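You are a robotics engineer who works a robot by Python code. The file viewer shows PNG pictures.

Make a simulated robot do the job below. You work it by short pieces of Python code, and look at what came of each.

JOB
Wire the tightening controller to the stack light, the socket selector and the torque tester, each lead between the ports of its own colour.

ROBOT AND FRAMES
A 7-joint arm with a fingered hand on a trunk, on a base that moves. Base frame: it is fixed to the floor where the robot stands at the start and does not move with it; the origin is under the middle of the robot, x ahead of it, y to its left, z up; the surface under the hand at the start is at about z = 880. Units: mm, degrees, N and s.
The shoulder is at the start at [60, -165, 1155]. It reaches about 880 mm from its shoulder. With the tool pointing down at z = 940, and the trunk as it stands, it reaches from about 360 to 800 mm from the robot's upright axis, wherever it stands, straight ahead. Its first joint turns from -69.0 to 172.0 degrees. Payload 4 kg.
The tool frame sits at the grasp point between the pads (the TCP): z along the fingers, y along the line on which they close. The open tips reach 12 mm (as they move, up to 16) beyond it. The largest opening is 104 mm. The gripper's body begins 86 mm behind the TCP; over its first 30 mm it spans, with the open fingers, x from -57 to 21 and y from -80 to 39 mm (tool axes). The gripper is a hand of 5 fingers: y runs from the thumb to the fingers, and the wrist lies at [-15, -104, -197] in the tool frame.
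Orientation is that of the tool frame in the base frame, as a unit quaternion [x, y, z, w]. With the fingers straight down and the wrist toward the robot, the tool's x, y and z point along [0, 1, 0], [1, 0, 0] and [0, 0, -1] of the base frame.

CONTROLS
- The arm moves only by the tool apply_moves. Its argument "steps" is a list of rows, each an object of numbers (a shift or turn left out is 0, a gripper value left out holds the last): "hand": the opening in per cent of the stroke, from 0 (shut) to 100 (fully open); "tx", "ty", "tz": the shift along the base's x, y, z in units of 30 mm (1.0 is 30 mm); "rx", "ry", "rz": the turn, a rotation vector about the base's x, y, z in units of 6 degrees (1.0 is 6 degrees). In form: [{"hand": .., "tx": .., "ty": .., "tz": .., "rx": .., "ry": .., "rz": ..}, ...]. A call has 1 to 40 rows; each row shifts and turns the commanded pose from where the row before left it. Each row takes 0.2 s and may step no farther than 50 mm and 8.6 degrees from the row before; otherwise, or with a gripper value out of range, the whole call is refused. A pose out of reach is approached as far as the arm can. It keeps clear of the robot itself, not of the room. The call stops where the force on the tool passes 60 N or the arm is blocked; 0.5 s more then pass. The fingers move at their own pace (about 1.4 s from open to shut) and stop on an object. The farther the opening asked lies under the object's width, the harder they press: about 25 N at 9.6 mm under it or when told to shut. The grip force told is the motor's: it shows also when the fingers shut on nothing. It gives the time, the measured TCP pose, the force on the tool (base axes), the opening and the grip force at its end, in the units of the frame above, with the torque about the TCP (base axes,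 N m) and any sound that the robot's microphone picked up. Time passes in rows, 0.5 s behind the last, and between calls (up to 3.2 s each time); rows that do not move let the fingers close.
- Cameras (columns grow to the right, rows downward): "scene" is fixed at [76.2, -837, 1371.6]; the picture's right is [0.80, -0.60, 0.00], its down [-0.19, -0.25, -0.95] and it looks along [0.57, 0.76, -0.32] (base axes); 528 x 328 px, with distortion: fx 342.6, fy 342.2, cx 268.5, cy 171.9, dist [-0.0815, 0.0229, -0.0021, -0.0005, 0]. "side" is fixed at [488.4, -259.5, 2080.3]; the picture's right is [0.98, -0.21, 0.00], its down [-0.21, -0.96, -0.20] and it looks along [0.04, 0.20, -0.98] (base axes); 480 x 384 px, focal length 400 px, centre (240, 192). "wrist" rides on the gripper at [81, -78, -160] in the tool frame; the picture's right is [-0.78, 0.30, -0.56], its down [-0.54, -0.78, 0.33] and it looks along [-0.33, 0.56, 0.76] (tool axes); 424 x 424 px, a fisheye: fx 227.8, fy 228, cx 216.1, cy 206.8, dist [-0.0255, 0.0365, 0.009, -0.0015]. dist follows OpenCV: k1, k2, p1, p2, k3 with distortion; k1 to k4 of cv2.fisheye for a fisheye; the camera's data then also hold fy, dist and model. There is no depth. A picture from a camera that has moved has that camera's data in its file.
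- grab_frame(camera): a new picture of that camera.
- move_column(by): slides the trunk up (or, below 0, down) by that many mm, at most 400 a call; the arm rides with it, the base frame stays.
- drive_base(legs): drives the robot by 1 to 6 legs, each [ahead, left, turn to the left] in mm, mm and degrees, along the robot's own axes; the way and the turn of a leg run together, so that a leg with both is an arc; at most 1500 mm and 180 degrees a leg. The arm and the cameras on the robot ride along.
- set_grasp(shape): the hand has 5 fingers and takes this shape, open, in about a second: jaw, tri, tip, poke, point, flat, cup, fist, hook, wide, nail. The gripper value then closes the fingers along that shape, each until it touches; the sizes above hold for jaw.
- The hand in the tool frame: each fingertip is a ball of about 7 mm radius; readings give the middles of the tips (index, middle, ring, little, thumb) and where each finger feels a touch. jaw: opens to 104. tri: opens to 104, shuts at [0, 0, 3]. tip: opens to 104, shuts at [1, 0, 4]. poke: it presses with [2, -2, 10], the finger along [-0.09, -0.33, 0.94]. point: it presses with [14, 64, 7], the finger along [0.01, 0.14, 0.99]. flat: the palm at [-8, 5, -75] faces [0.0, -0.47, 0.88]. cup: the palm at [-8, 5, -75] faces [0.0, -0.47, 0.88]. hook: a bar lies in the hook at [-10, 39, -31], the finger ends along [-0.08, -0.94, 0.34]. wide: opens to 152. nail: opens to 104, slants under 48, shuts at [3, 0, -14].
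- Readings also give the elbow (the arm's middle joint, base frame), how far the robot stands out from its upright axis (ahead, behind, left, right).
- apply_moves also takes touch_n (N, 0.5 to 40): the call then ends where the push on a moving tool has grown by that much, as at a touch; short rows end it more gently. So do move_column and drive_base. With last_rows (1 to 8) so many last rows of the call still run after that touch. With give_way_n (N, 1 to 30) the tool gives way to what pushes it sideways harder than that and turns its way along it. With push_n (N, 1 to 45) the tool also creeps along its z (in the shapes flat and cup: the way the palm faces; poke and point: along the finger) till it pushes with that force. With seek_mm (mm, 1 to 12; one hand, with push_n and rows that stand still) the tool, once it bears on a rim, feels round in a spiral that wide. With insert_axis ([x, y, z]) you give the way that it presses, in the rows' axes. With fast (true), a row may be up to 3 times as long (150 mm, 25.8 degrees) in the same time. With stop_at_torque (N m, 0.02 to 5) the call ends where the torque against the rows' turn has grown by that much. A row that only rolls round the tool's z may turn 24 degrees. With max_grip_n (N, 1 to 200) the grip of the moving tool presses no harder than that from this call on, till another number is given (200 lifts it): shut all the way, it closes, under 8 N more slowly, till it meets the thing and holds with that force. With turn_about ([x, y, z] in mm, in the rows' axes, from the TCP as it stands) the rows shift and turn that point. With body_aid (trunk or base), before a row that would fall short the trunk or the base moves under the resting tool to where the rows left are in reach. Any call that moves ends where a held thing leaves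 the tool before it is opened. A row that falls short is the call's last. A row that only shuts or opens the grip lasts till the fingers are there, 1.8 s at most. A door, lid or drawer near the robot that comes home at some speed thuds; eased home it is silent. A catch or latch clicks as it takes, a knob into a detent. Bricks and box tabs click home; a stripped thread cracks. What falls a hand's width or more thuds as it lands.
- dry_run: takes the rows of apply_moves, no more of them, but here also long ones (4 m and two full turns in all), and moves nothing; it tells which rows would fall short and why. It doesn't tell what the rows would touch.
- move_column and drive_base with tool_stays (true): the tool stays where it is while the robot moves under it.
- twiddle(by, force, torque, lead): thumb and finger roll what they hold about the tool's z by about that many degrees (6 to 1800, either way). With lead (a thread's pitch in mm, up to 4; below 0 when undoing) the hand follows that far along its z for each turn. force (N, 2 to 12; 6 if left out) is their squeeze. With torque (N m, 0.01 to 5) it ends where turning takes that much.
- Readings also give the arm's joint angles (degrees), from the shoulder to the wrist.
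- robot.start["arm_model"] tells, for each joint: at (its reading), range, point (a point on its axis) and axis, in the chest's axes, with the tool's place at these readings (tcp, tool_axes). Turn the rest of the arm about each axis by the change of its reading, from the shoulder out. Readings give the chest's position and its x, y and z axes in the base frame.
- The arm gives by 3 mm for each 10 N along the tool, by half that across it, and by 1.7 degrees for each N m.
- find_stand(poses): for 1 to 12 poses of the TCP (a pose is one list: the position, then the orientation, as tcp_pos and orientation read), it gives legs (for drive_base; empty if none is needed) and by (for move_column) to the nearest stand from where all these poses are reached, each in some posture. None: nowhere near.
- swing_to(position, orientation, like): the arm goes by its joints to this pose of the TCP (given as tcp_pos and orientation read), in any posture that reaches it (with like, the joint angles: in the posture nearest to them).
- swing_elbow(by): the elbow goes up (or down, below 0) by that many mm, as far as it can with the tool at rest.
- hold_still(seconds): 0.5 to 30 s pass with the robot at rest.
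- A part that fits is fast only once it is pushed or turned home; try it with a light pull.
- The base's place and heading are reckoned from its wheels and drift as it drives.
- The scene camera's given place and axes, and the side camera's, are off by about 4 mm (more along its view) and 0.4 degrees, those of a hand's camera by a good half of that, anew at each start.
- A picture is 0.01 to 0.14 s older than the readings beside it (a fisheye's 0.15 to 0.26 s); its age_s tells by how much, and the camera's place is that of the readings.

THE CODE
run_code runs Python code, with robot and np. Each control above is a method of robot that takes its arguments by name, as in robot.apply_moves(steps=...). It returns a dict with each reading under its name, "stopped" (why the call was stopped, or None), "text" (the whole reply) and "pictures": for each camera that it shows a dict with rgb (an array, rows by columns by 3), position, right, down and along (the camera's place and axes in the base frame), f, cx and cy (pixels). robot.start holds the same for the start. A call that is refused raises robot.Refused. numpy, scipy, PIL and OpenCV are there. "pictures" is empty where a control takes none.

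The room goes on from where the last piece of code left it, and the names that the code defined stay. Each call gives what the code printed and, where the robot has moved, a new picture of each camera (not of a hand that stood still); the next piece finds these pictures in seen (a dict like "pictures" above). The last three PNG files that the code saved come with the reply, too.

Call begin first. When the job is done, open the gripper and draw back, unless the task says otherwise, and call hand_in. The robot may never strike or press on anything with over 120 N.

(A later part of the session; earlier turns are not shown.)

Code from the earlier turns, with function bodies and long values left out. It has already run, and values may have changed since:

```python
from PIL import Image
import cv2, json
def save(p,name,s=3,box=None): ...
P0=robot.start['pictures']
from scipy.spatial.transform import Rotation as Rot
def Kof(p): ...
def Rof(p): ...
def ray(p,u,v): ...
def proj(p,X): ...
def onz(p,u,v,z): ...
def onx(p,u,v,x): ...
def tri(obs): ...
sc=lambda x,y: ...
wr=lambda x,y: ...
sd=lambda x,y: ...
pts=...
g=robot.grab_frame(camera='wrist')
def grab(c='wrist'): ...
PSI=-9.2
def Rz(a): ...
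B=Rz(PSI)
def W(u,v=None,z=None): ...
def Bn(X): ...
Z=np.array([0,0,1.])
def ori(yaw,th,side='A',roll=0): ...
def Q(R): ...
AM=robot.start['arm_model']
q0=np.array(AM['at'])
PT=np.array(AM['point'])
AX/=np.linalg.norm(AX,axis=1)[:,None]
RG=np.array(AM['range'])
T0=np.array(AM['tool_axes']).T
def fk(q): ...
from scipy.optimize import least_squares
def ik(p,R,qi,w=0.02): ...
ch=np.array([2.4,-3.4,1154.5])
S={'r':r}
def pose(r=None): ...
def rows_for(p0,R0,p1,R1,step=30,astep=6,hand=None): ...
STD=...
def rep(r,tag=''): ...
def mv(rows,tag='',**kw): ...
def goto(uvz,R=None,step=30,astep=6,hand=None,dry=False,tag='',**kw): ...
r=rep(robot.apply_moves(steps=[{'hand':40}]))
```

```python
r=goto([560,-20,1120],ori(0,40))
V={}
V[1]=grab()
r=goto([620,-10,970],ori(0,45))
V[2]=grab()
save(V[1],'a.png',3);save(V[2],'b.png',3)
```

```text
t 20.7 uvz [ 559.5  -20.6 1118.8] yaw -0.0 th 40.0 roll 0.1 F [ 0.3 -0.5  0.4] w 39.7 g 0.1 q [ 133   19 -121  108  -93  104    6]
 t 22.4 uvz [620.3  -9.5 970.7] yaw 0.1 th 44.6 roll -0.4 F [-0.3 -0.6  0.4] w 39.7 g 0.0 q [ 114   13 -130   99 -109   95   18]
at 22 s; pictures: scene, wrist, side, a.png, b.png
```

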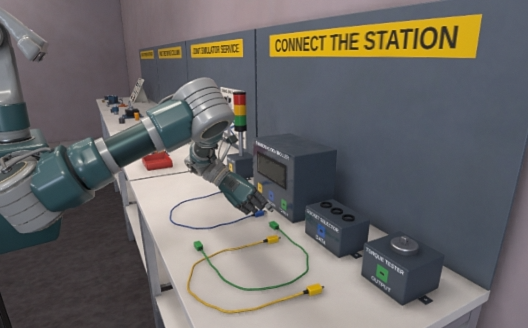

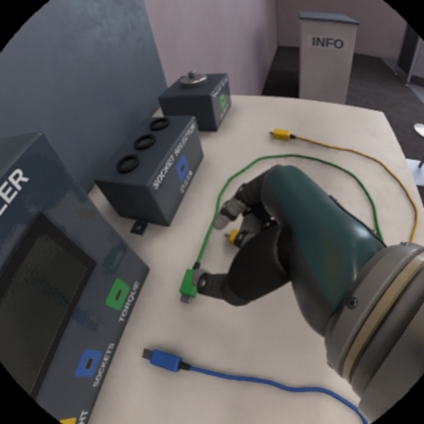

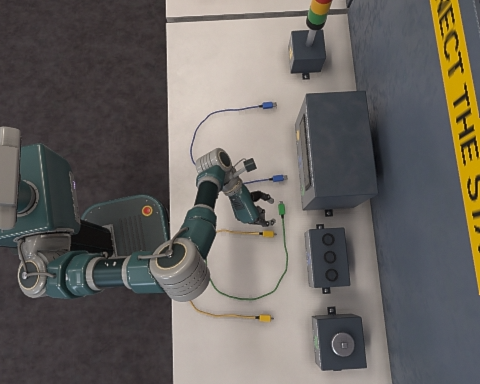

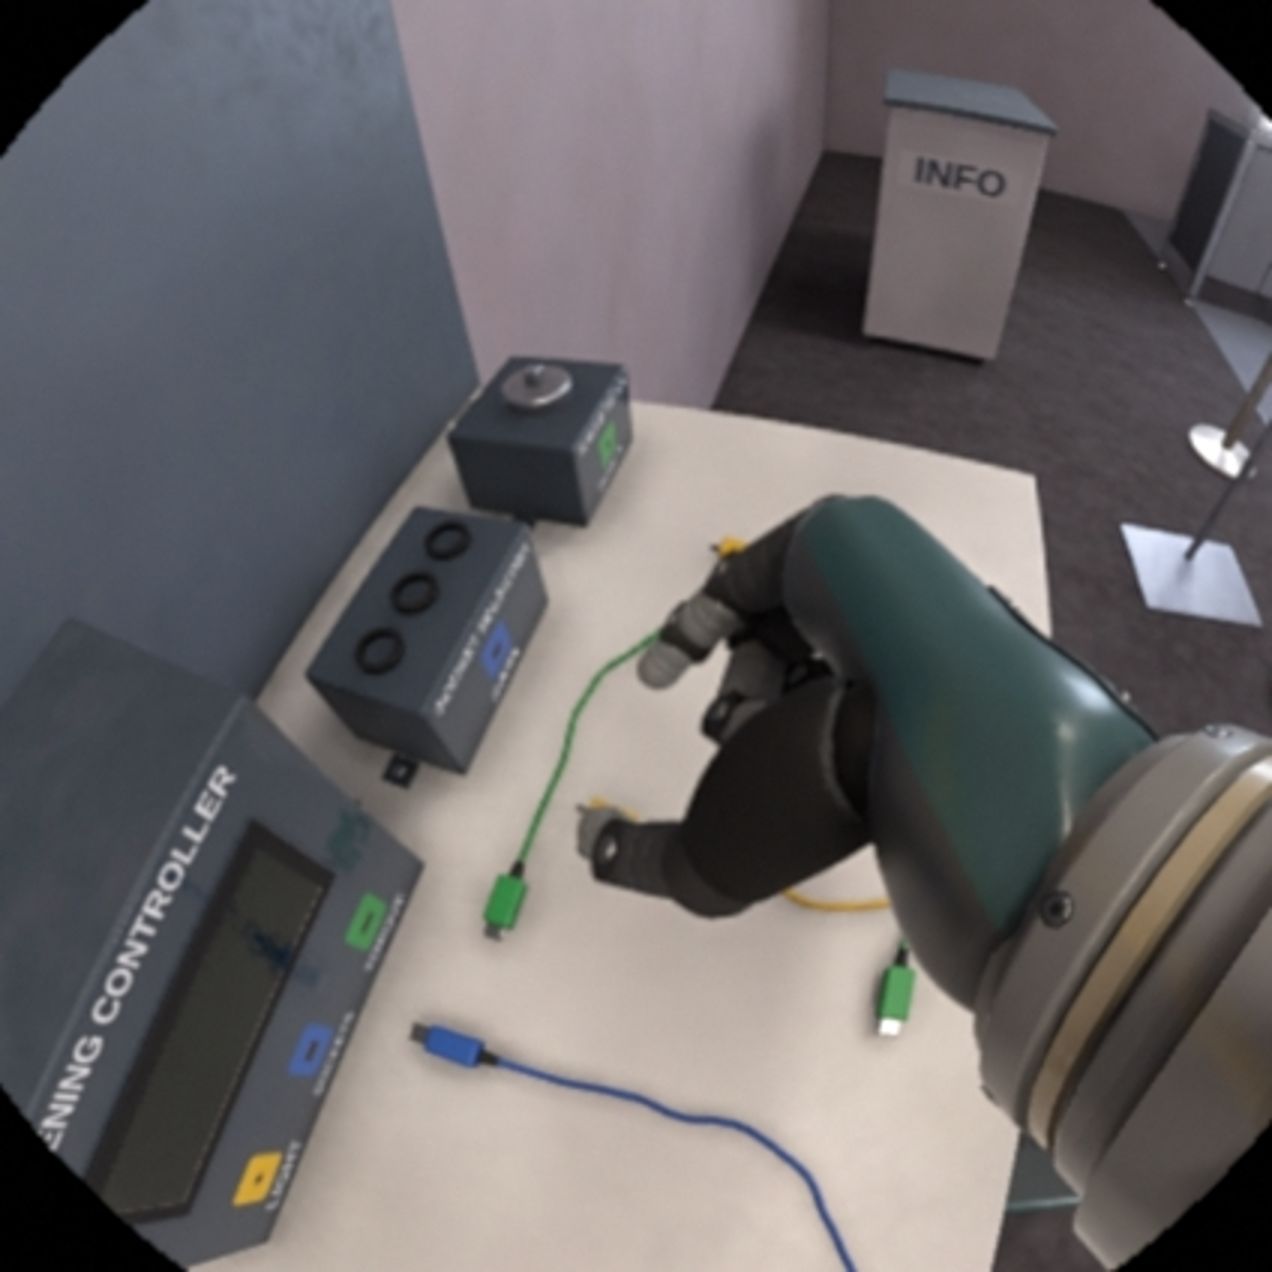

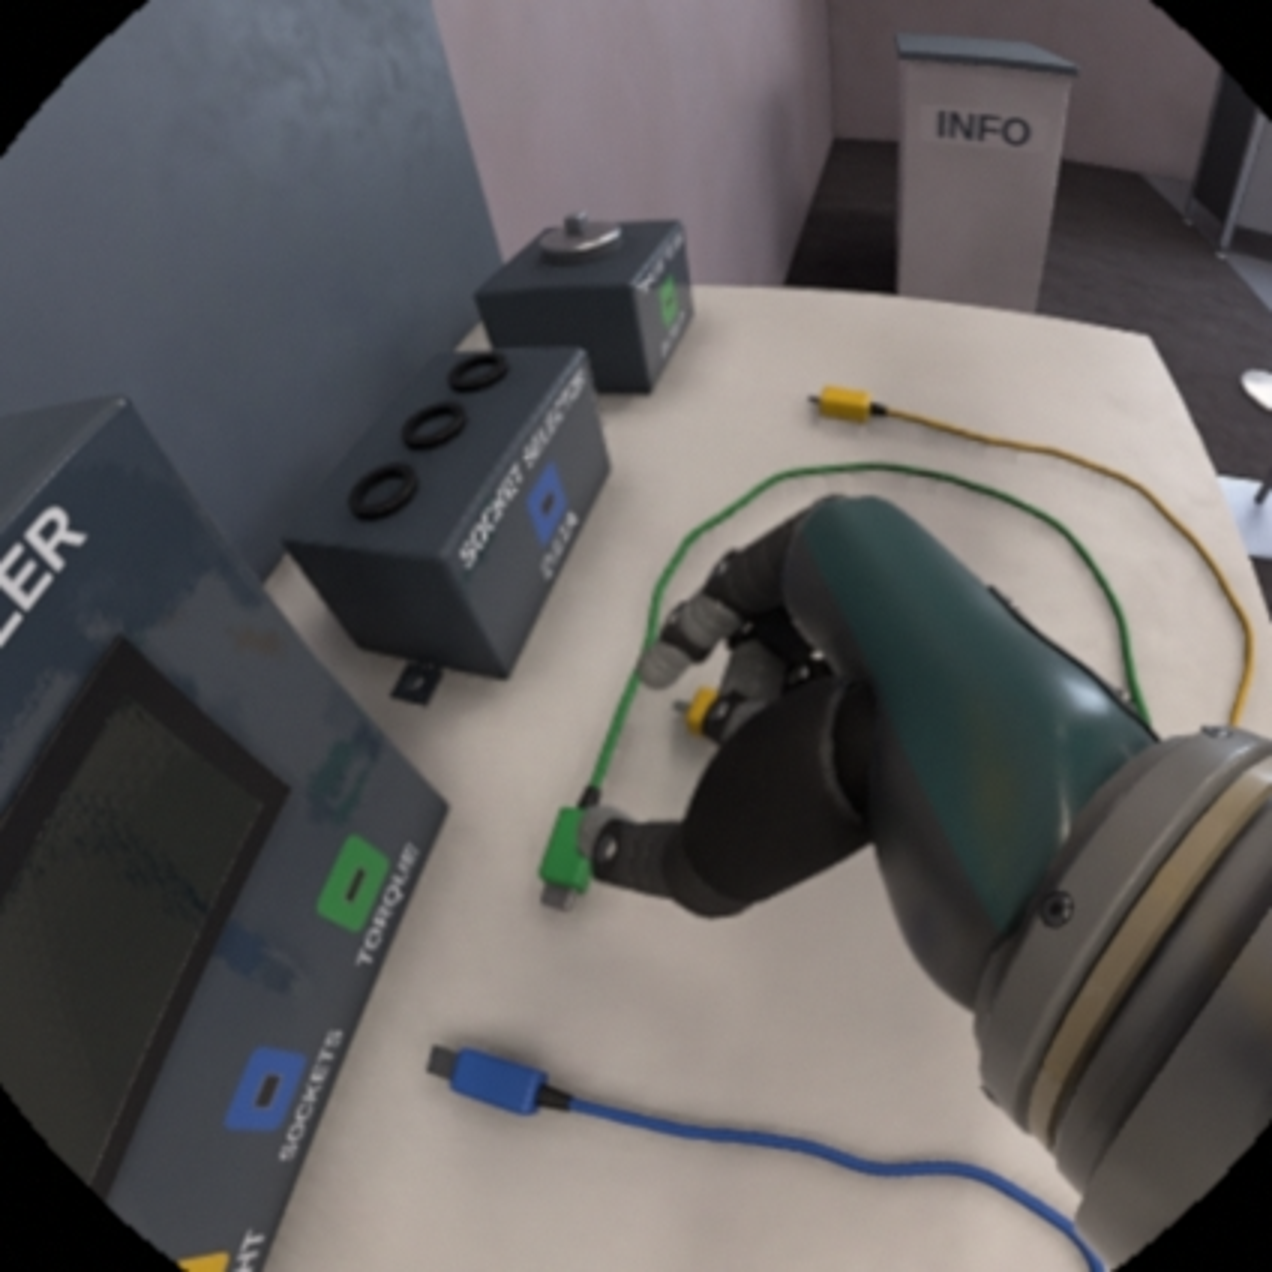

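```python
from PIL import ImageDraw
from scipy.ndimage import map_coordinates
def projN(p,X):
    c=(X-p['position'])@Rof(p).T; m=p.get('model')
    if m=='fisheye':
        r=np.hypot(c[...,0],c[...,1]);t=np.arctan2(r,c[...,2]);k=p['dist'];td=t*(1+k[0]*t**2+k[1]*t**4+k[2]*t**6+k[3]*t**8)
        return np.stack([p['cx']+p['f']*td*c[...,0]/r,p['cy']+p['fy']*td*c[...,1]/r],-1)
    if m=='radial':
        return cv2.projectPoints(c.reshape(-1,3),np.zeros(3),np.zeros(3),Kof(p),np.array(p['dist']))[0].reshape(c.shape[:-1]+(2,))
    return np.stack([p['cx']+p['f']*c[...,0]/c[...,2],p['cy']+p['f']*c[...,1]/c[...,2]],-1)
def rect(p,c,e1,e2,h1,h2,s=8,grid=10,gam=1):
    # c,e1,e2 in bench coords; e1 -> picture right, e2 -> picture up
    a=(np.arange(int(2*h1*s))+.5)/s-h1;b=h2-(np.arange(int(2*h2*s))+.5)/s
    X=np.array(c,float)+a[None,:,None]*np.array(e1,float)+b[:,None,None]*np.array(e2,float)
    uv=projN(p,X@B.T).astype(np.float32)
    im=cv2.remap(p['rgb'],uv[...,0],uv[...,1],cv2.INTER_CUBIC)
    if gam!=1: im=(255*(im/255.)**gam).astype(np.uint8)
    im=Image.fromarray(im)
    if grid:
        d=ImageDraw.Draw(im)
        for i in np.arange(-(h1//grid)*grid,h1+.1,grid):
            for j in np.arange(-(h2//grid)*grid,h2+.1,grid):
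                x=(i+h1)*s;y=(h2-j)*s;k=6 if (i==0 and j==0) else 2
                d.line([x-k,y,x+k,y],fill=(255,0,0));d.line([x,y-k,x,y+k],fill=(255,0,0))
    return im
def face(p,v,z=925,u=721,h=25,**k): return rect(p,[u,v,z],[0,-1,0],[0,0,1],h,h,**k)
def top(p,u,v,z=888,h=35,**k): return rect(p,[u,v,z],[0,-1,0],[1,0,0],h,h,**k)
def tile(ims,name,n=3):
    w=max(i.width for i in ims);h=max(i.height for i in ims)
    T=Image.new('RGB',(w*min(n,len(ims)),h*((len(ims)+n-1)//n)))
    for k,i in enumerate(ims): T.paste(i,((k%n)*w,(k//n)*h))
    T.save(name)
r=goto([660,10,965],ori(0,70))
V[3]=grab()
save(V[3],'a.png',3)
tile([face(V[k],v,gam=.7) for k in (2,3) for v in (141,55,-146.7)],'b.png')
tile([top(V[k],*c) for k in (2,3) for c in ((657,103),(659,8))],'c.png',2)
```

```text
t 24.0 uvz [659.9   9.7 963.2] yaw -0.0 th 70.1 roll 0.0 F [-0.3  0.1 -0.2] w 39.7 g 0.0 q [ 103    8 -132   92 -132  103   36]
at 24 s; pictures: scene, wrist, side, a.png, b.png, c.png
```

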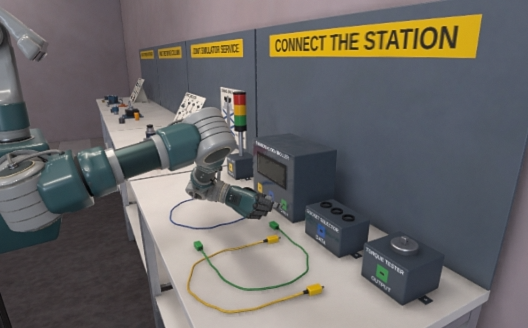

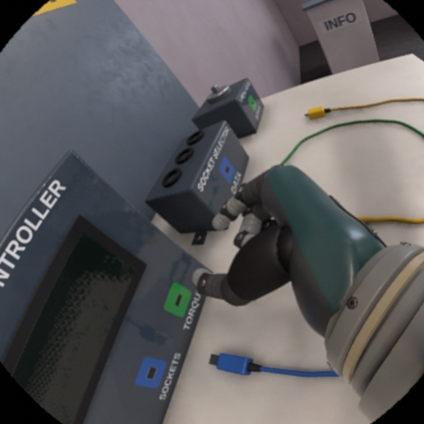

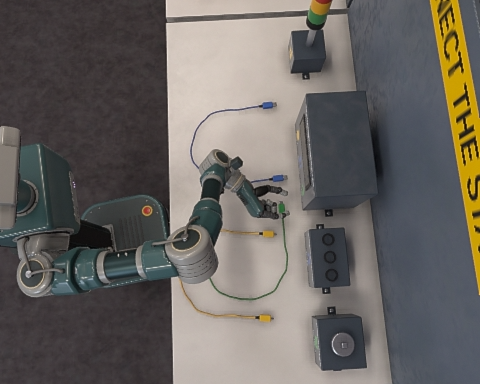

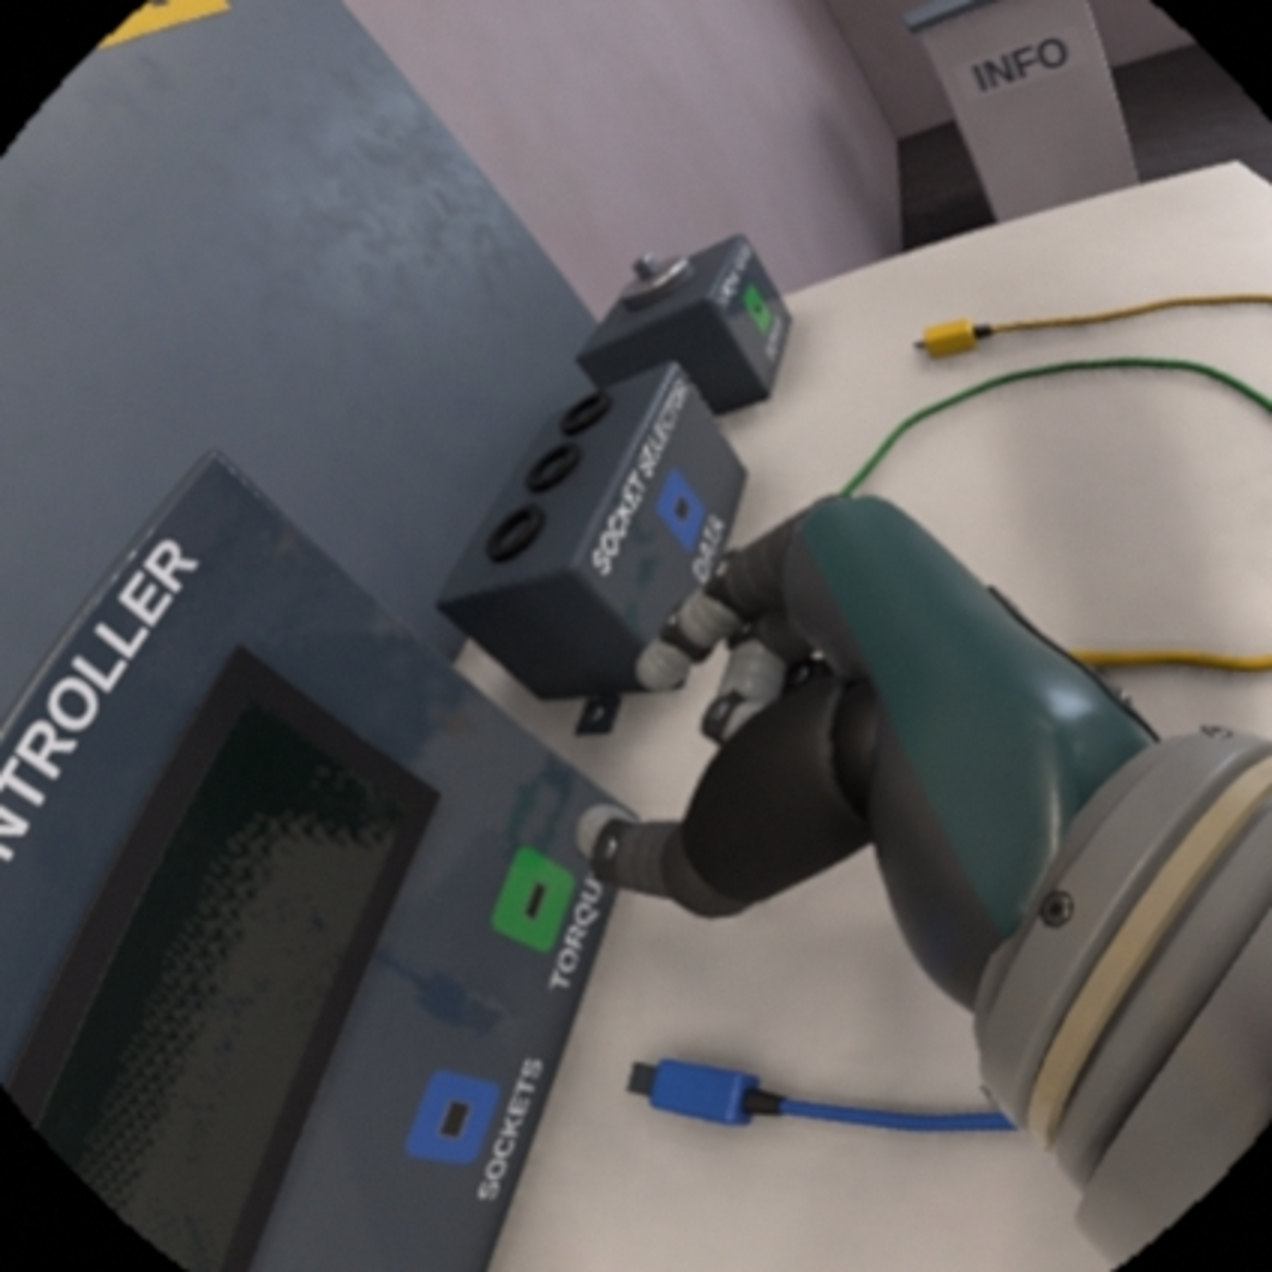

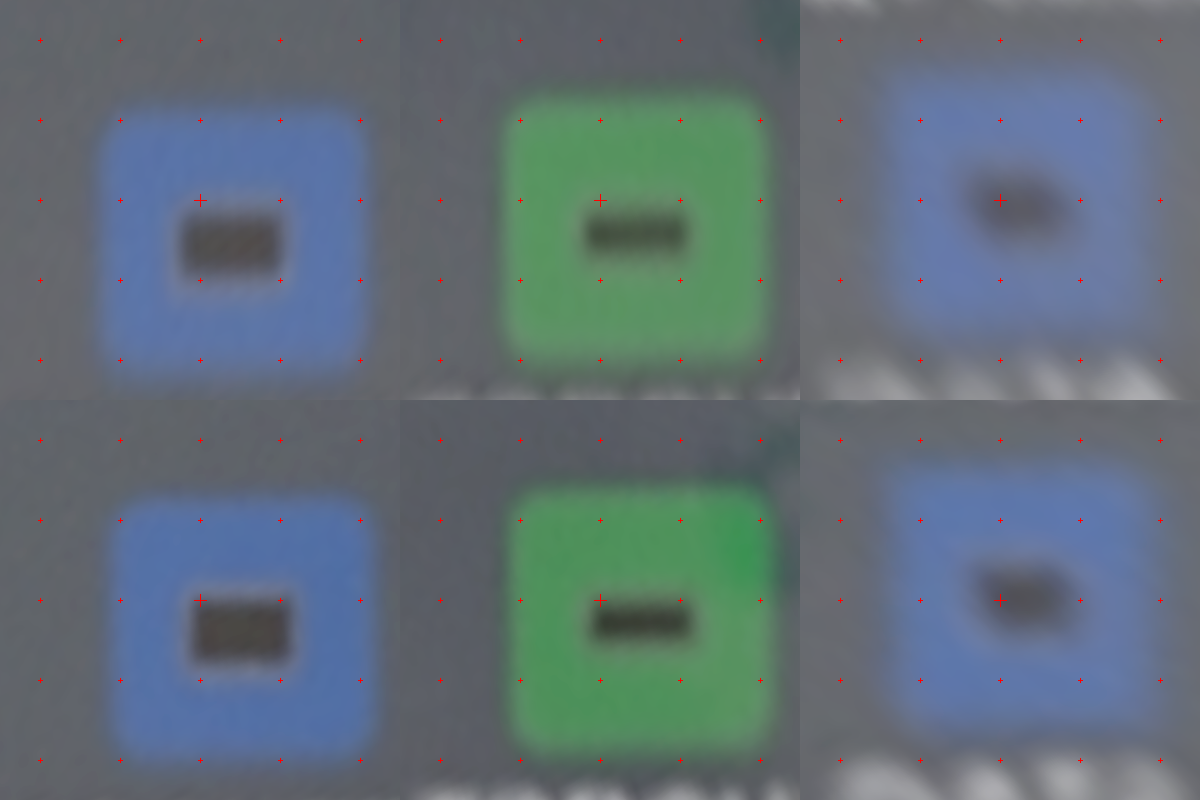

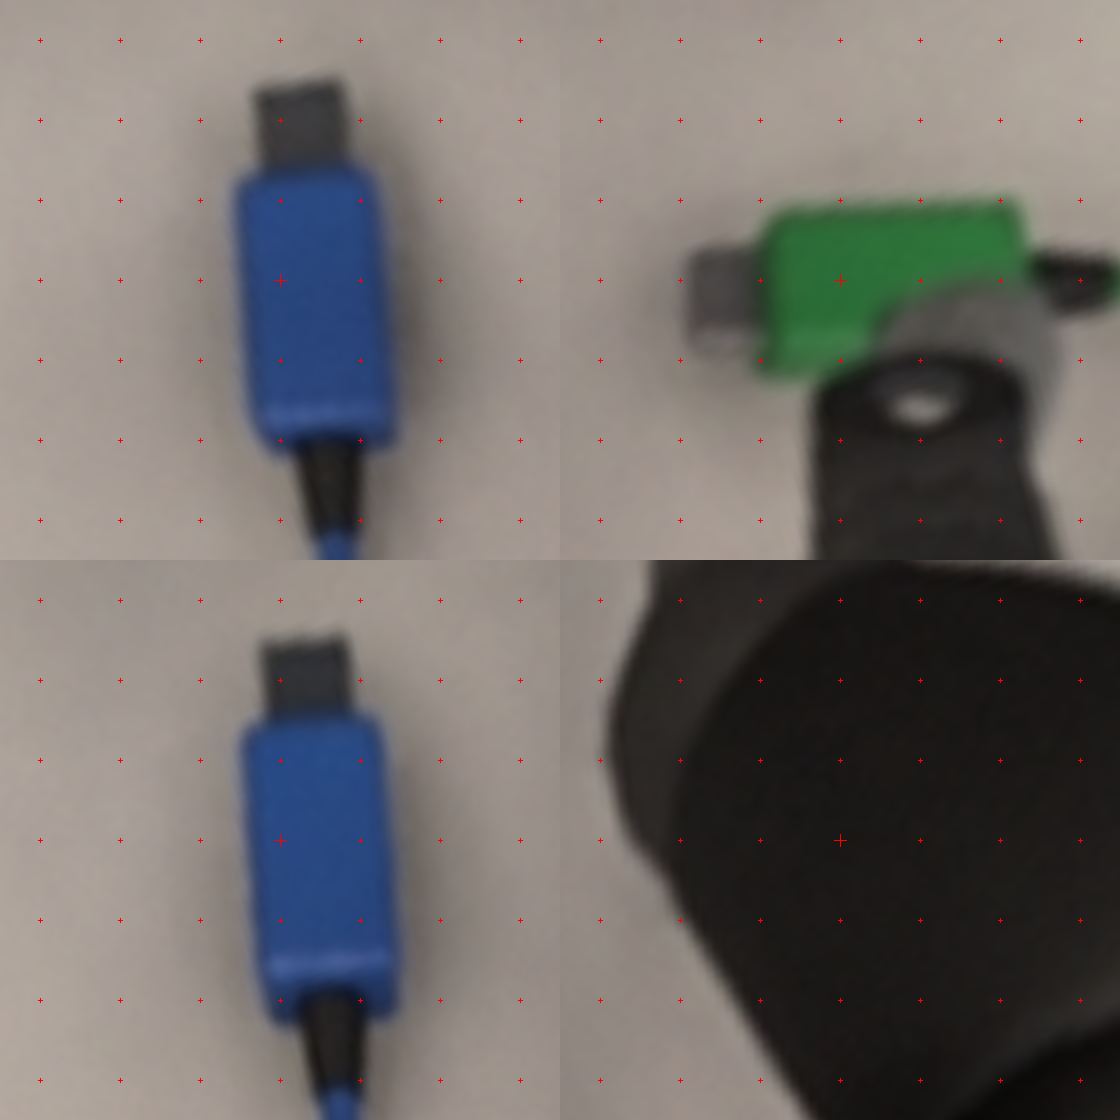

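```python
views=[([640,40,1000],ori(0,60,roll=15)),([620,20,1000],ori(25,55,roll=-15)),([620,-60,980],ori(35,45)),([660,-140,970],ori(0,45)),([660,-180,970],ori(20,65,roll=-15)),([660,-260,990],ori(-15,55,roll=10)),([660,-370,970],ori(0,45)),([650,-400,970],ori(20,65)),([600,-250,1000],ori(45,30))]
k=4
for p,R in views:
    r=goto(p,R)
    if r['stopped']: break
    robot.hold_still(seconds=.5)
    V[k]=grab();k+=1
tile([Image.fromarray(V[i]['rgb']) for i in range(4,k)],'a.png')
```

```text
t 25.2 uvz [ 641.8   41.5 1000.6] yaw 0.1 th 60.0 roll 15.1 F [ 1.  -0.3 -0.6] w 39.7 g 0.1 q [ 108   14 -120   98 -122   97   32]
 t 27.5 uvz [ 617.    18.  1000.1] yaw 25.3 th 55.2 roll -14.8 F [-0.5  0.1 -0.7] w 39.7 g 0.0 q [ 116   14 -135  114 -138   95   14]
 t 29.3 uvz [621.3 -59.  981.6] yaw 34.8 th 45.1 roll -0.0 F [ 0.2 -0.4  0.3] w 39.7 g 0.0 q [ 116   42 -130  120 -142   75   -7]
 t 32.2 uvz [ 660.5 -141.1  969. ] yaw -0.2 th 45.0 roll -0.2 F [0.4 0.3 0. ] w 39.7 g 0.1 q [ 107   37 -123  103 -129   96    4]
 t 34.4 uvz [ 660.6 -173.6  971. ] yaw 17.4 th 62.3 roll -12.7 F [-0.   0.2  0.3] w 39.7 g 0.0 q [ 114   42 -146  115 -164   88   16]
   !! None ['out of reach, approached as far as the arm can: row 6 (row 6: joint 3, 5 at its end (1 is at the shoulder); short by 6.0 mm and 5.0 degrees)']
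 t 37.0 uvz [ 660.2 -261.2  988.7] yaw -14.9 th 55.1 roll 10.0 F [-0.8 -0.6  0.1] w 39.7 g 0.1 q [ 111   52 -126  106 -134   94   15]
 t 38.7 uvz [ 660.2 -369.8  969.1] yaw 0.1 th 44.9 roll 0.0 F [-0.6 -0.3 -0.4] w 39.7 g 0.0 q [ 113   70 -127  104 -144   78  -18]
 t 40.6 uvz [ 652.5 -391.1  972.3] yaw 13.8 th 58.3 roll 1.4 F [0.7 0.  1.2] w 39.7 g 0.1 q [ 110   84 -129  108 -165   56  -14]
   !! None ['out of reach, approached as far as the arm can: row 4 (row 4: joint 5 at its end (1 is at the shoulder); short by 4.0 mm and 3.0 degrees)']
 t 43.2 uvz [ 600.4 -249.6 1000.6] yaw 45.1 th 29.7 roll 0.1 F [-0.3  0.1 -0.5] w 39.7 g 0.1 q [ 118   80 -119  118 -129   65  -68]
at 44 s; pictures: scene, wrist, side, a.png
```

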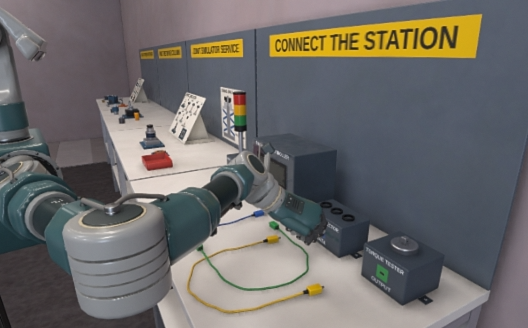

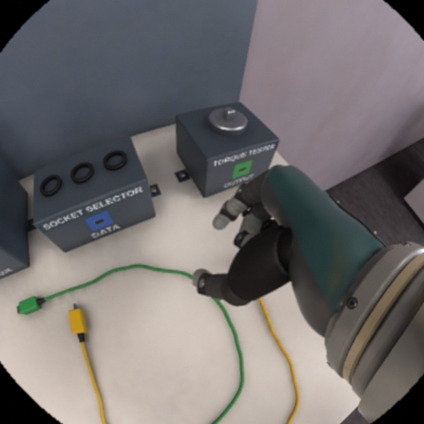

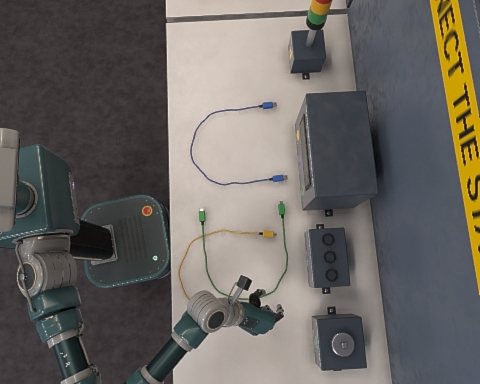

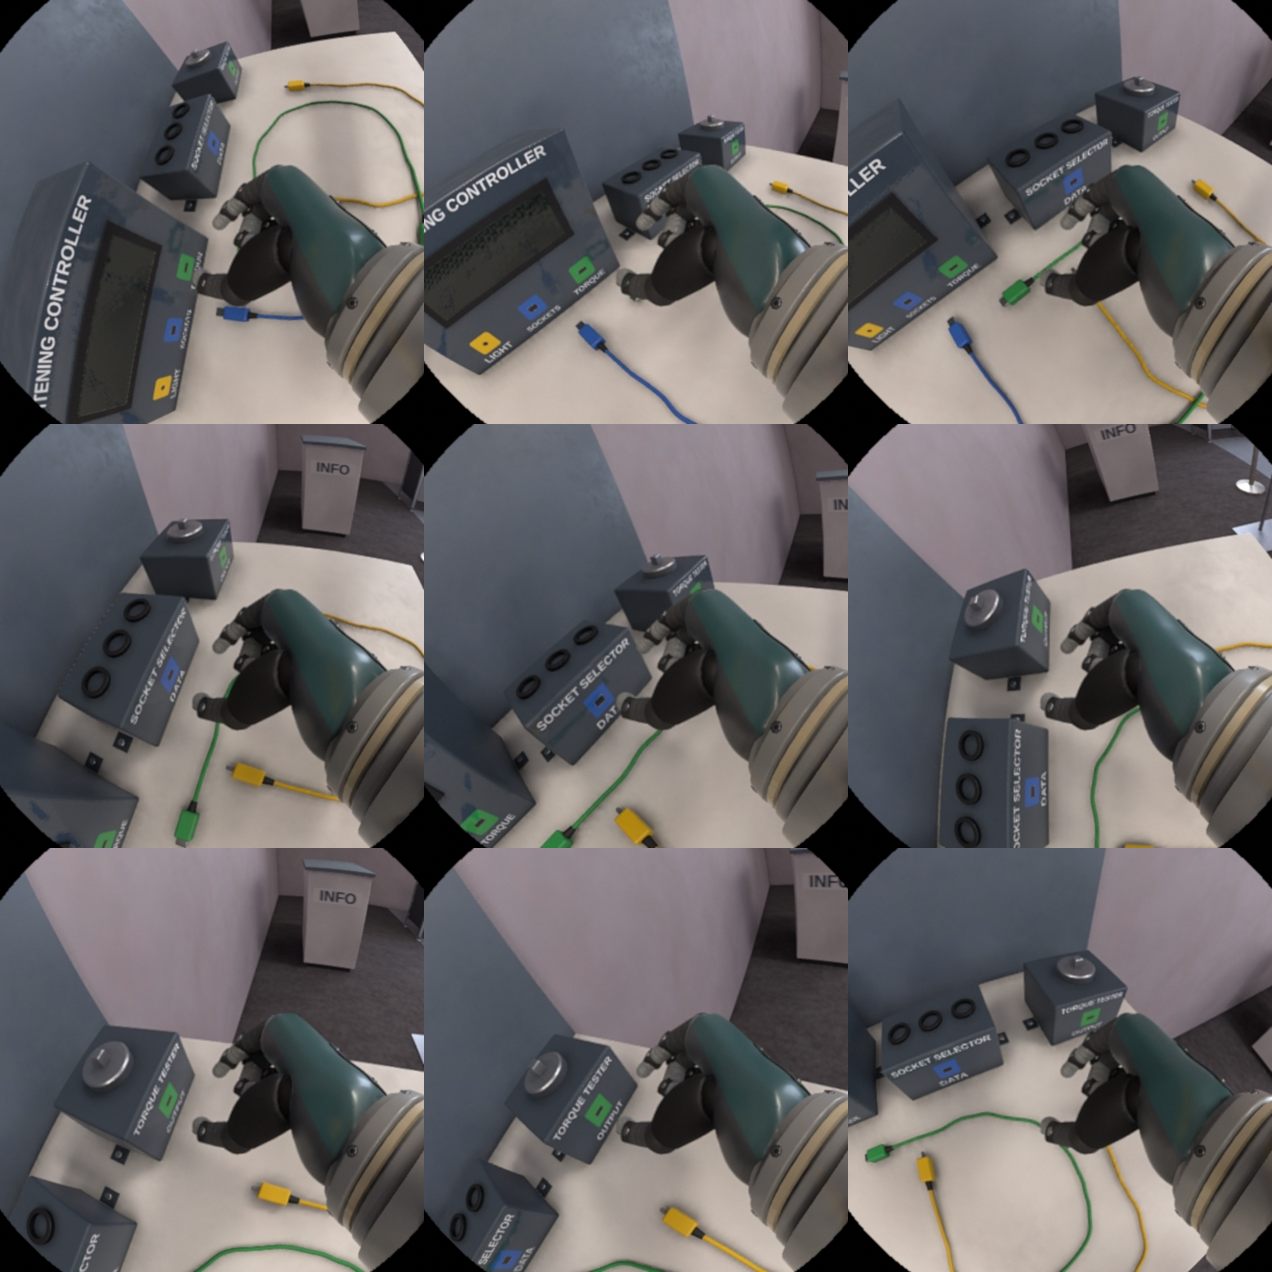

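```python
from scipy import ndimage as ndi
V[0]=P0['wrist']
PORT={'Cy':[721,222,923.],'Cb':[721,137,923.],'Cg':[721,51,923.],'Sel':[721,-149,924.],'Test':[721,-374,924.],'Light':[720,497,924.]}
COL={'Cy':'y','Cb':'b','Cg':'g','Sel':'b','Test':'g','Light':'y'}
def score(im,c):
    a=np.asarray(im).astype(float);R_,G_,B_=a[...,0],a[...,1],a[...,2]
    return {'y':(R_+G_)/2-B_,'b':B_-R_,'g':G_-(R_+B_)/2}[c]
def detect(p,name,P=None):
    P=np.array(PORT[name] if P is None else P);s=4;h=28
    uv=proj(p,W(P))
    if not(12<uv[0]<412 and 12<uv[1]<412): return None
    im=rect(p,P,[0,-1,0],[0,0,1],h,h,s=s,grid=0);sc_=ndi.gaussian_filter(score(im,COL[name]),2)
    hi=np.percentile(sc_,88);lo=np.percentile(sc_,30)
    if hi-lo<20: return None
    m=ndi.binary_fill_holes(sc_>(hi+lo)/2);L,n=ndi.label(m)
    m=L==(np.argmax(np.bincount(L.ravel())[1:])+1);area=m.sum()/s/s
    cy,cx=ndi.center_of_mass(m)
    if not 900<area<1250: return None
    # hole
    a=np.asarray(im).astype(float);lum=a@[.299,.587,.114]
    yy,xx=np.mgrid[:2*h*s,:2*h*s]
    win=(abs(xx-cx)<11*s)&(abs(yy-cy)<9*s)
    base=np.percentile(lum[win],70);mn=np.percentile(lum[win],2)
    wgt=np.clip((base-lum)/(base-mn)-.3,0,.5)*win
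    hy,hx=ndi.center_of_mass(wgt)
    f=lambda x,y:P+np.array([0,-((x+.5)/s-h),h-(y+.5)/s])
    return f(cx,cy),f(hx,hy),area
OBS=[]
for k,p in V.items():
    for n in PORT:
        d=detect(p,n)
        if d is None: continue
        dist=np.linalg.norm(W(d[0])-p['position'])
        print(k,n,d[0][1:],d[1][1:],round(d[2]),round(dist))
        if np.linalg.norm(d[0]-d[1])<1.5: OBS.append((k,n,proj(p,W((d[0]+d[1])/2))))
def corr(p,c):
    R=Rof(p);q=dict(p);R2=Rot.from_rotvec(np.radians(c[3:6])).as_matrix()@R
    q['position']=p['position']+R.T@c[:3];q['right'],q['down'],q['along']=R2
    return q
names=list(PORT)
def res(x):
    c=x[:6];Pp=x[6:].reshape(-1,3)
    o=[proj(corr(V[k],c),W(Pp[names.index(n)]))-uv for k,n,uv in OBS]
    return np.r_[np.ravel(o)/.3,c[:3]/2.,c[3:]/.25,(Pp-np.array([PORT[n] for n in names])).ravel()/10]
s=least_squares(res,np.r_[np.zeros(6),np.ravel([PORT[n] for n in names])],loss='soft_l1')
sig=np.sqrt(np.diag(np.linalg.inv(s.jac.T@s.jac)))
print(np.round(s.x[:6],2).tolist(),np.round(sig[:6],2).tolist());print(s.x[6:].reshape(-1,3),sig[6:].reshape(-1,3))
for (k,n,uv),e in zip(OBS,s.fun[:2*len(OBS)].reshape(-1,2)*.3): print(k,n,np.round(e,2).tolist(),end='; ')
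```

```text
1 Cy [216.7 927.5] [217.2 926.7] 1013 446
1 Cb [132.8 926.9] [133.2 926. ] 1080 424
1 Cg [ 48.7 925.9] [ 48.4 925.1] 1055 418
1 Sel [-151.2  924.2] [-150.8  923.3] 1154 468
1 Test [-377.6  922.4] [-379.8  919.9] 1114 605
2 Cb [136.8 919.9] [137.1 919.4] 1067 277
2 Cg [ 50.6 921.4] [ 50.5 920.8] 1043 267
2 Sel [-148.7  924.6] [-148.7  924.1] 1088 341
2 Test [-367.1  928.5] [-368.6  927.7] 1148 507
3 Cb [135.6 921.3] [135.8 921. ] 1047 256
3 Cg [ 49.8 922.6] [ 49.9 922.2] 1037 253
3 Sel [-149.6  925.5] [-149.8  925.2] 1085 343
3 Test [-370.2  929.6] [-370.   928.9] 1122 519
4 Cy [221.3 920.5] [221.7 920. ] 1053 337
4 Cb [135.1 921.9] [135.3 921.3] 1066 309
4 Cg [ 49.4 923. ] [ 49.1 922.5] 1041 303
4 Sel [-150.   926.1] [-149.8  925.6] 1100 374
4 Test [-371.1  929.8] [-372.   929.1] 1114 535
5 Cy [221.5 922.6] [221.8 922.3] 1034 339
5 Cb [135.8 923.8] [136.  923.5] 1044 314
5 Cg [ 50.7 925. ] [ 50.7 924.6] 1031 311
5 Test [-365.7  931.1] [-367.5  930.5] 1132 545
6 Cy [225.2 921.8] [225.7 921.4] 1061 390
6 Cb [138.4 923.1] [138.8 922.7] 1078 339
6 Cg [ 52.5 924.4] [ 52.5 923.9] 1037 306
6 Sel [-146.5  927.3] [-146.4  926.8] 1046 316
6 Test [-365.3  930.3] [-365.8  929.9] 1076 446
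7 Sel [-149.3  924.8] [-149.2  924.3] 1065 259
7 Test [-367.9  930.6] [-367.6  929.8] 1077 387
8 Cg [ 52.  923.5] [ 52.3 923.2] 1037 299
8 Sel [-147.9  926.1] [-147.9  926. ] 1030 259
9 Sel [-147.6  921.2] [-147.3  920.5] 1078 273
9 Test [-371.9  926. ] [-372.4  925.3] 1062 321
10 Test [-373.4  925.4] [-373.3  924.9] 1017 255
11 Sel [-148.   922.6] [-147.5  921.7] 1112 332
11 Test [-373.4  925. ] [-373.4  924.7] 1022 269
12 Sel [-147.7  926.8] [-147.6  926.1] 1054 316
12 Test [-368.8  930. ] [-369.1  929.6] 1026 351
0 Cy [226.5 923.8] [227.  922.4] 1070 623
0 Cb [141.  925.8] [141.1 923.9] 1199 608
0 Cg [ 56.3 927.2] [ 55.8 925.6] 1103 606
0 Sel [-141.6  931.2] [-141.9  929. ] 1199 645
0 Light [505.  920.5] [505.7 918.4] 1136 738
[-2.27, -0.67, -0.28, 0.57, -0.48, -0.07] [0.74, 0.74, 0.63, 0.11, 0.12, 0.08]
[[ 717.8  221.2  925.3]
 [ 718.3  136.8  924.7]
 [ 718.2   52.3  925.4]
 [ 720.2 -146.7  924.2]
 [ 721.8 -371.9  923.3]
 [ 720.   497.   924. ]] [[ 1.2  0.9  1.4]
 [ 1.1  0.6  1.2]
 [ 0.6  0.4  0.8]
 [ 0.4  0.5  0.7]
 [ 0.6  0.5  0.9]
 [10.  10.  10. ]]
1 Cy [1.72, 1.81]; 1 Cb [1.03, 1.43]; 1 Cg [0.25, 1.0]; 1 Sel [-1.34, -0.18]; 2 Cb [-0.12, -0.08]; 2 Cg [-0.28, -0.2]; 2 Sel [-0.45, -0.75]; 3 Cb [-0.21, -0.02]; 3 Cg [-0.28, -0.17]; 3 Sel [-0.12, -0.03]; 3 Test [0.27, 0.08]; 4 Cy [0.07, -0.17]; 4 Cb [0.23, 0.1]; 4 Cg [0.09, 0.42]; 4 Sel [-0.01, 0.23]; 4 Test [0.06, 0.19]; 5 Cy [-0.3, -0.18]; 5 Cb [-0.12, -0.01]; 5 Cg [-0.12, -0.17]; 6 Cy [0.14, -0.45]; 6 Cb [0.41, -0.32]; 6 Cg [0.3, -0.2]; 6 Sel [0.44, -0.15]; 6 Test [0.26, 0.12]; 7 Sel [0.1, 0.63]; 7 Test [0.15, 0.13]; 8 Cg [0.28, 0.89]; 8 Sel [0.83, 0.4]; 9 Sel [-0.03, -0.77]; 9 Test [-0.1, -0.6]; 10 Test [-0.33, 0.13]; 11 Sel [-0.19, 0.03]; 11 Test [-0.28, -0.22]; 12 Sel [-0.25, 0.16]; 12 Test [0.04, 0.16]; 0 Cy [-0.39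, -0.12];
at 44 s; pictures: none, as the robot has not moved
```

```python
CC=s.x[:6].copy()
for n,P in zip(names,s.x[6:].reshape(-1,3)): PORT[n]=P
def look(wait=.5):
    if wait: S['r']=robot.hold_still(seconds=wait)
    p=corr(grab(),CC);p['r']=S['r'];return p
def layout(name='lay.png',p=None):
    p=p or grab('side')
    im=rect(p,[550,80,886],[0,-1,0],[1,0,0],600,260,s=1.2,grid=0)
    d=ImageDraw.Draw(im)
    for v in range(-500,700,100):
        d.text(((80-v+600)*1.2-10,2),str(v),fill=(255,0,0))
        for u in range(300,801,100):
            x=(80-v+600)*1.2;y=(550+260-u)*1.2;d.line([x-3,y,x+3,y],fill=(255,0,0));d.line([x,y-3,x,y+3],fill=(255,0,0))
    for u in range(300,801,100): d.text((2,(810-u)*1.2-5),str(u),fill=(255,0,0))
    im.save(name)
layout()
q=np.array(S['r']['joint angles']);ch=np.array(S['r']['chest position'])
for th in (0,20,40):
  for dz in (0,100):
    print(th,dz,ik(W(419,-2,892)-ch-[0,0,dz],ori(90,th),q),ik(W(540,-140,892)-ch-[0,0,dz],ori(10,th),q))
goto([419,-10,1000],ori(90,10),dry=True)
```

```text
0 0 (array([  96.5,   40.6, -112.3,  137.7, -135.3,   87. ,  -67.3]), np.float64(0.04093518240031516)) (array([ 105.7,   37.8, -122.9,  103. , -100.3,   97.5,  -28.1]), np.float64(0.011380988665195423))
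0 100 (array([  78.2,   39.7, -114. ,  130. , -153.7,   85.4,  -67.2]), np.float64(0.03879055169594827)) (array([  89.9,   36.5, -119.5,   96.8, -111. ,   93.8,  -25.5]), np.float64(0.010954308726135087))
20 0 (array([  64.5,   58.8,  -83.6,  141.8, -149. ,   75.4,  -76.9]), np.float64(0.05317832674021499)) (array([ 103.3,   43.6, -122.1,  116.7, -119.1,   96.6,   -8.8]), np.float64(0.015828474856385347))
20 100 (array([  34.8,   54.6,  -69.1,  132.2, -164. ,   68.8,  -86.2]), np.float64(5.090191461091379)) (array([  87. ,   41.4, -120.3,  109.4, -130.8,   93.1,   -5.3]), np.float64(0.016227494495728627))
40 0 (array([   3.7,   50.1,  -22.7,  140.6, -148.1,   61.5, -102.2]), np.float64(0.051029290365267044)) (array([  99.4,   45.3, -126.2,  125.5, -140.2,   99.4,   10.9]), np.float64(0.029228067126740375))
40 100 (array([ -11.5,   35.6,  -17.2,  129.1, -153.4,   50.8, -121.3]), np.float64(0.03797892842311557)) (array([  84.2,   41.3, -127. ,  115.6, -150.9,   95.7,   16. ]), np.float64(0.02868480328872964))
every row is in reach
fingertips at the last pose, as now bent (base frame): [[439.0, -81.0, 996.0], [405.0, -93.0, 1044.0], [399.0, -110.0, 1050.0], [396.0, -122.0, 1054.0], [384.0, -72.0, 996.0]]
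at 44 s; pictures: scene, wrist, side, lay.png
```

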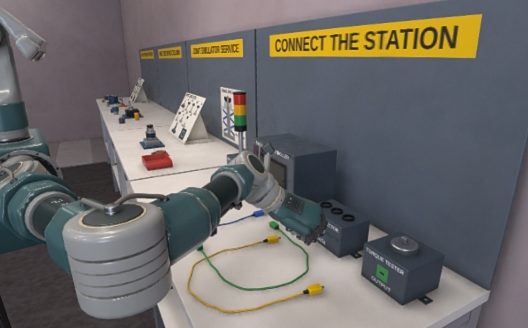

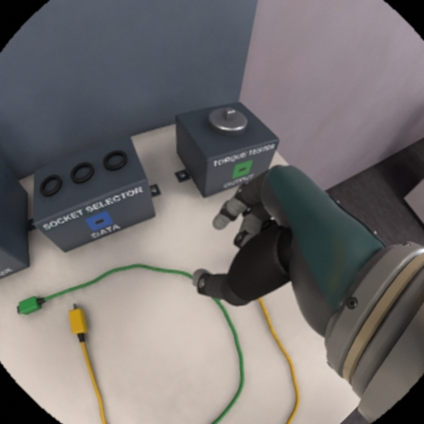

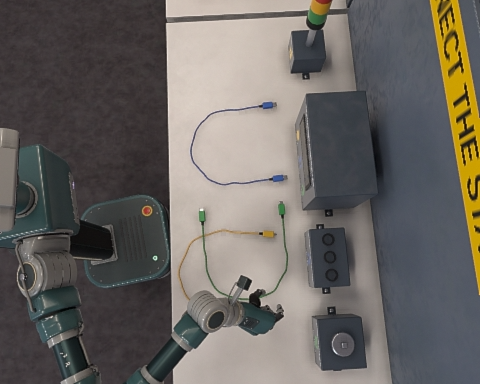

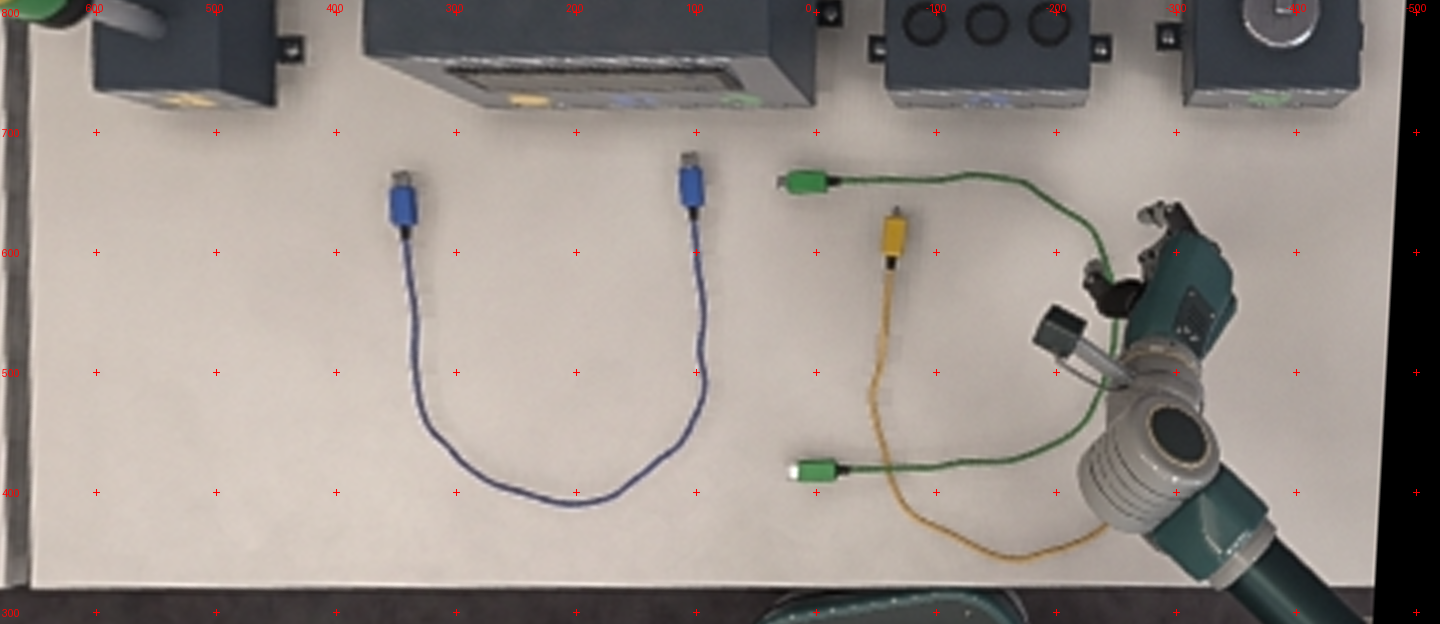

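```python
r=goto([419,-10,1000],ori(90,10))
r=goto([419,-60,940],ori(90,5))
p1=look()
r=goto([419,-2,930],ori(90,5))
p2=look()
save(p1,'a.png',3)
tile([top(p1,420,-30,h=60,s=5),top(p2,420,-30,h=60,s=5)],'b.png')
```

```text
t 46.4 uvz [418.6  -8.3 999.5] yaw 90.2 th 10.3 roll -0.1 F [ 0.2 -0.7  0.1] w 39.7 g 0.2 q [ 120   51 -113  143 -118   75  -70]
 t 47.3 uvz [420.4 -36.4 967.5] yaw 89.6 th 7.5 roll 0.2 F [-0.9 -0.1  0.5] w 39.7 g 0.1 q [ 117   54 -117  144 -124   75  -72]
   !! None ['out of reach, approached as far as the arm can: row 2 (row 2: joint 4 at its end (1 is at the shoulder); short by 9.0 mm and 1.0 degrees)']
 t 48.7 uvz [417.6  -2.8 930.9] yaw 90.2 th 4.8 roll -0.2 F [-0.2  0.4 -0.9] w 39.7 g 0.1 q [ 111   42 -119  141 -129   78  -63]
at 49 s; pictures: scene, wrist, side, a.png, b.png
```

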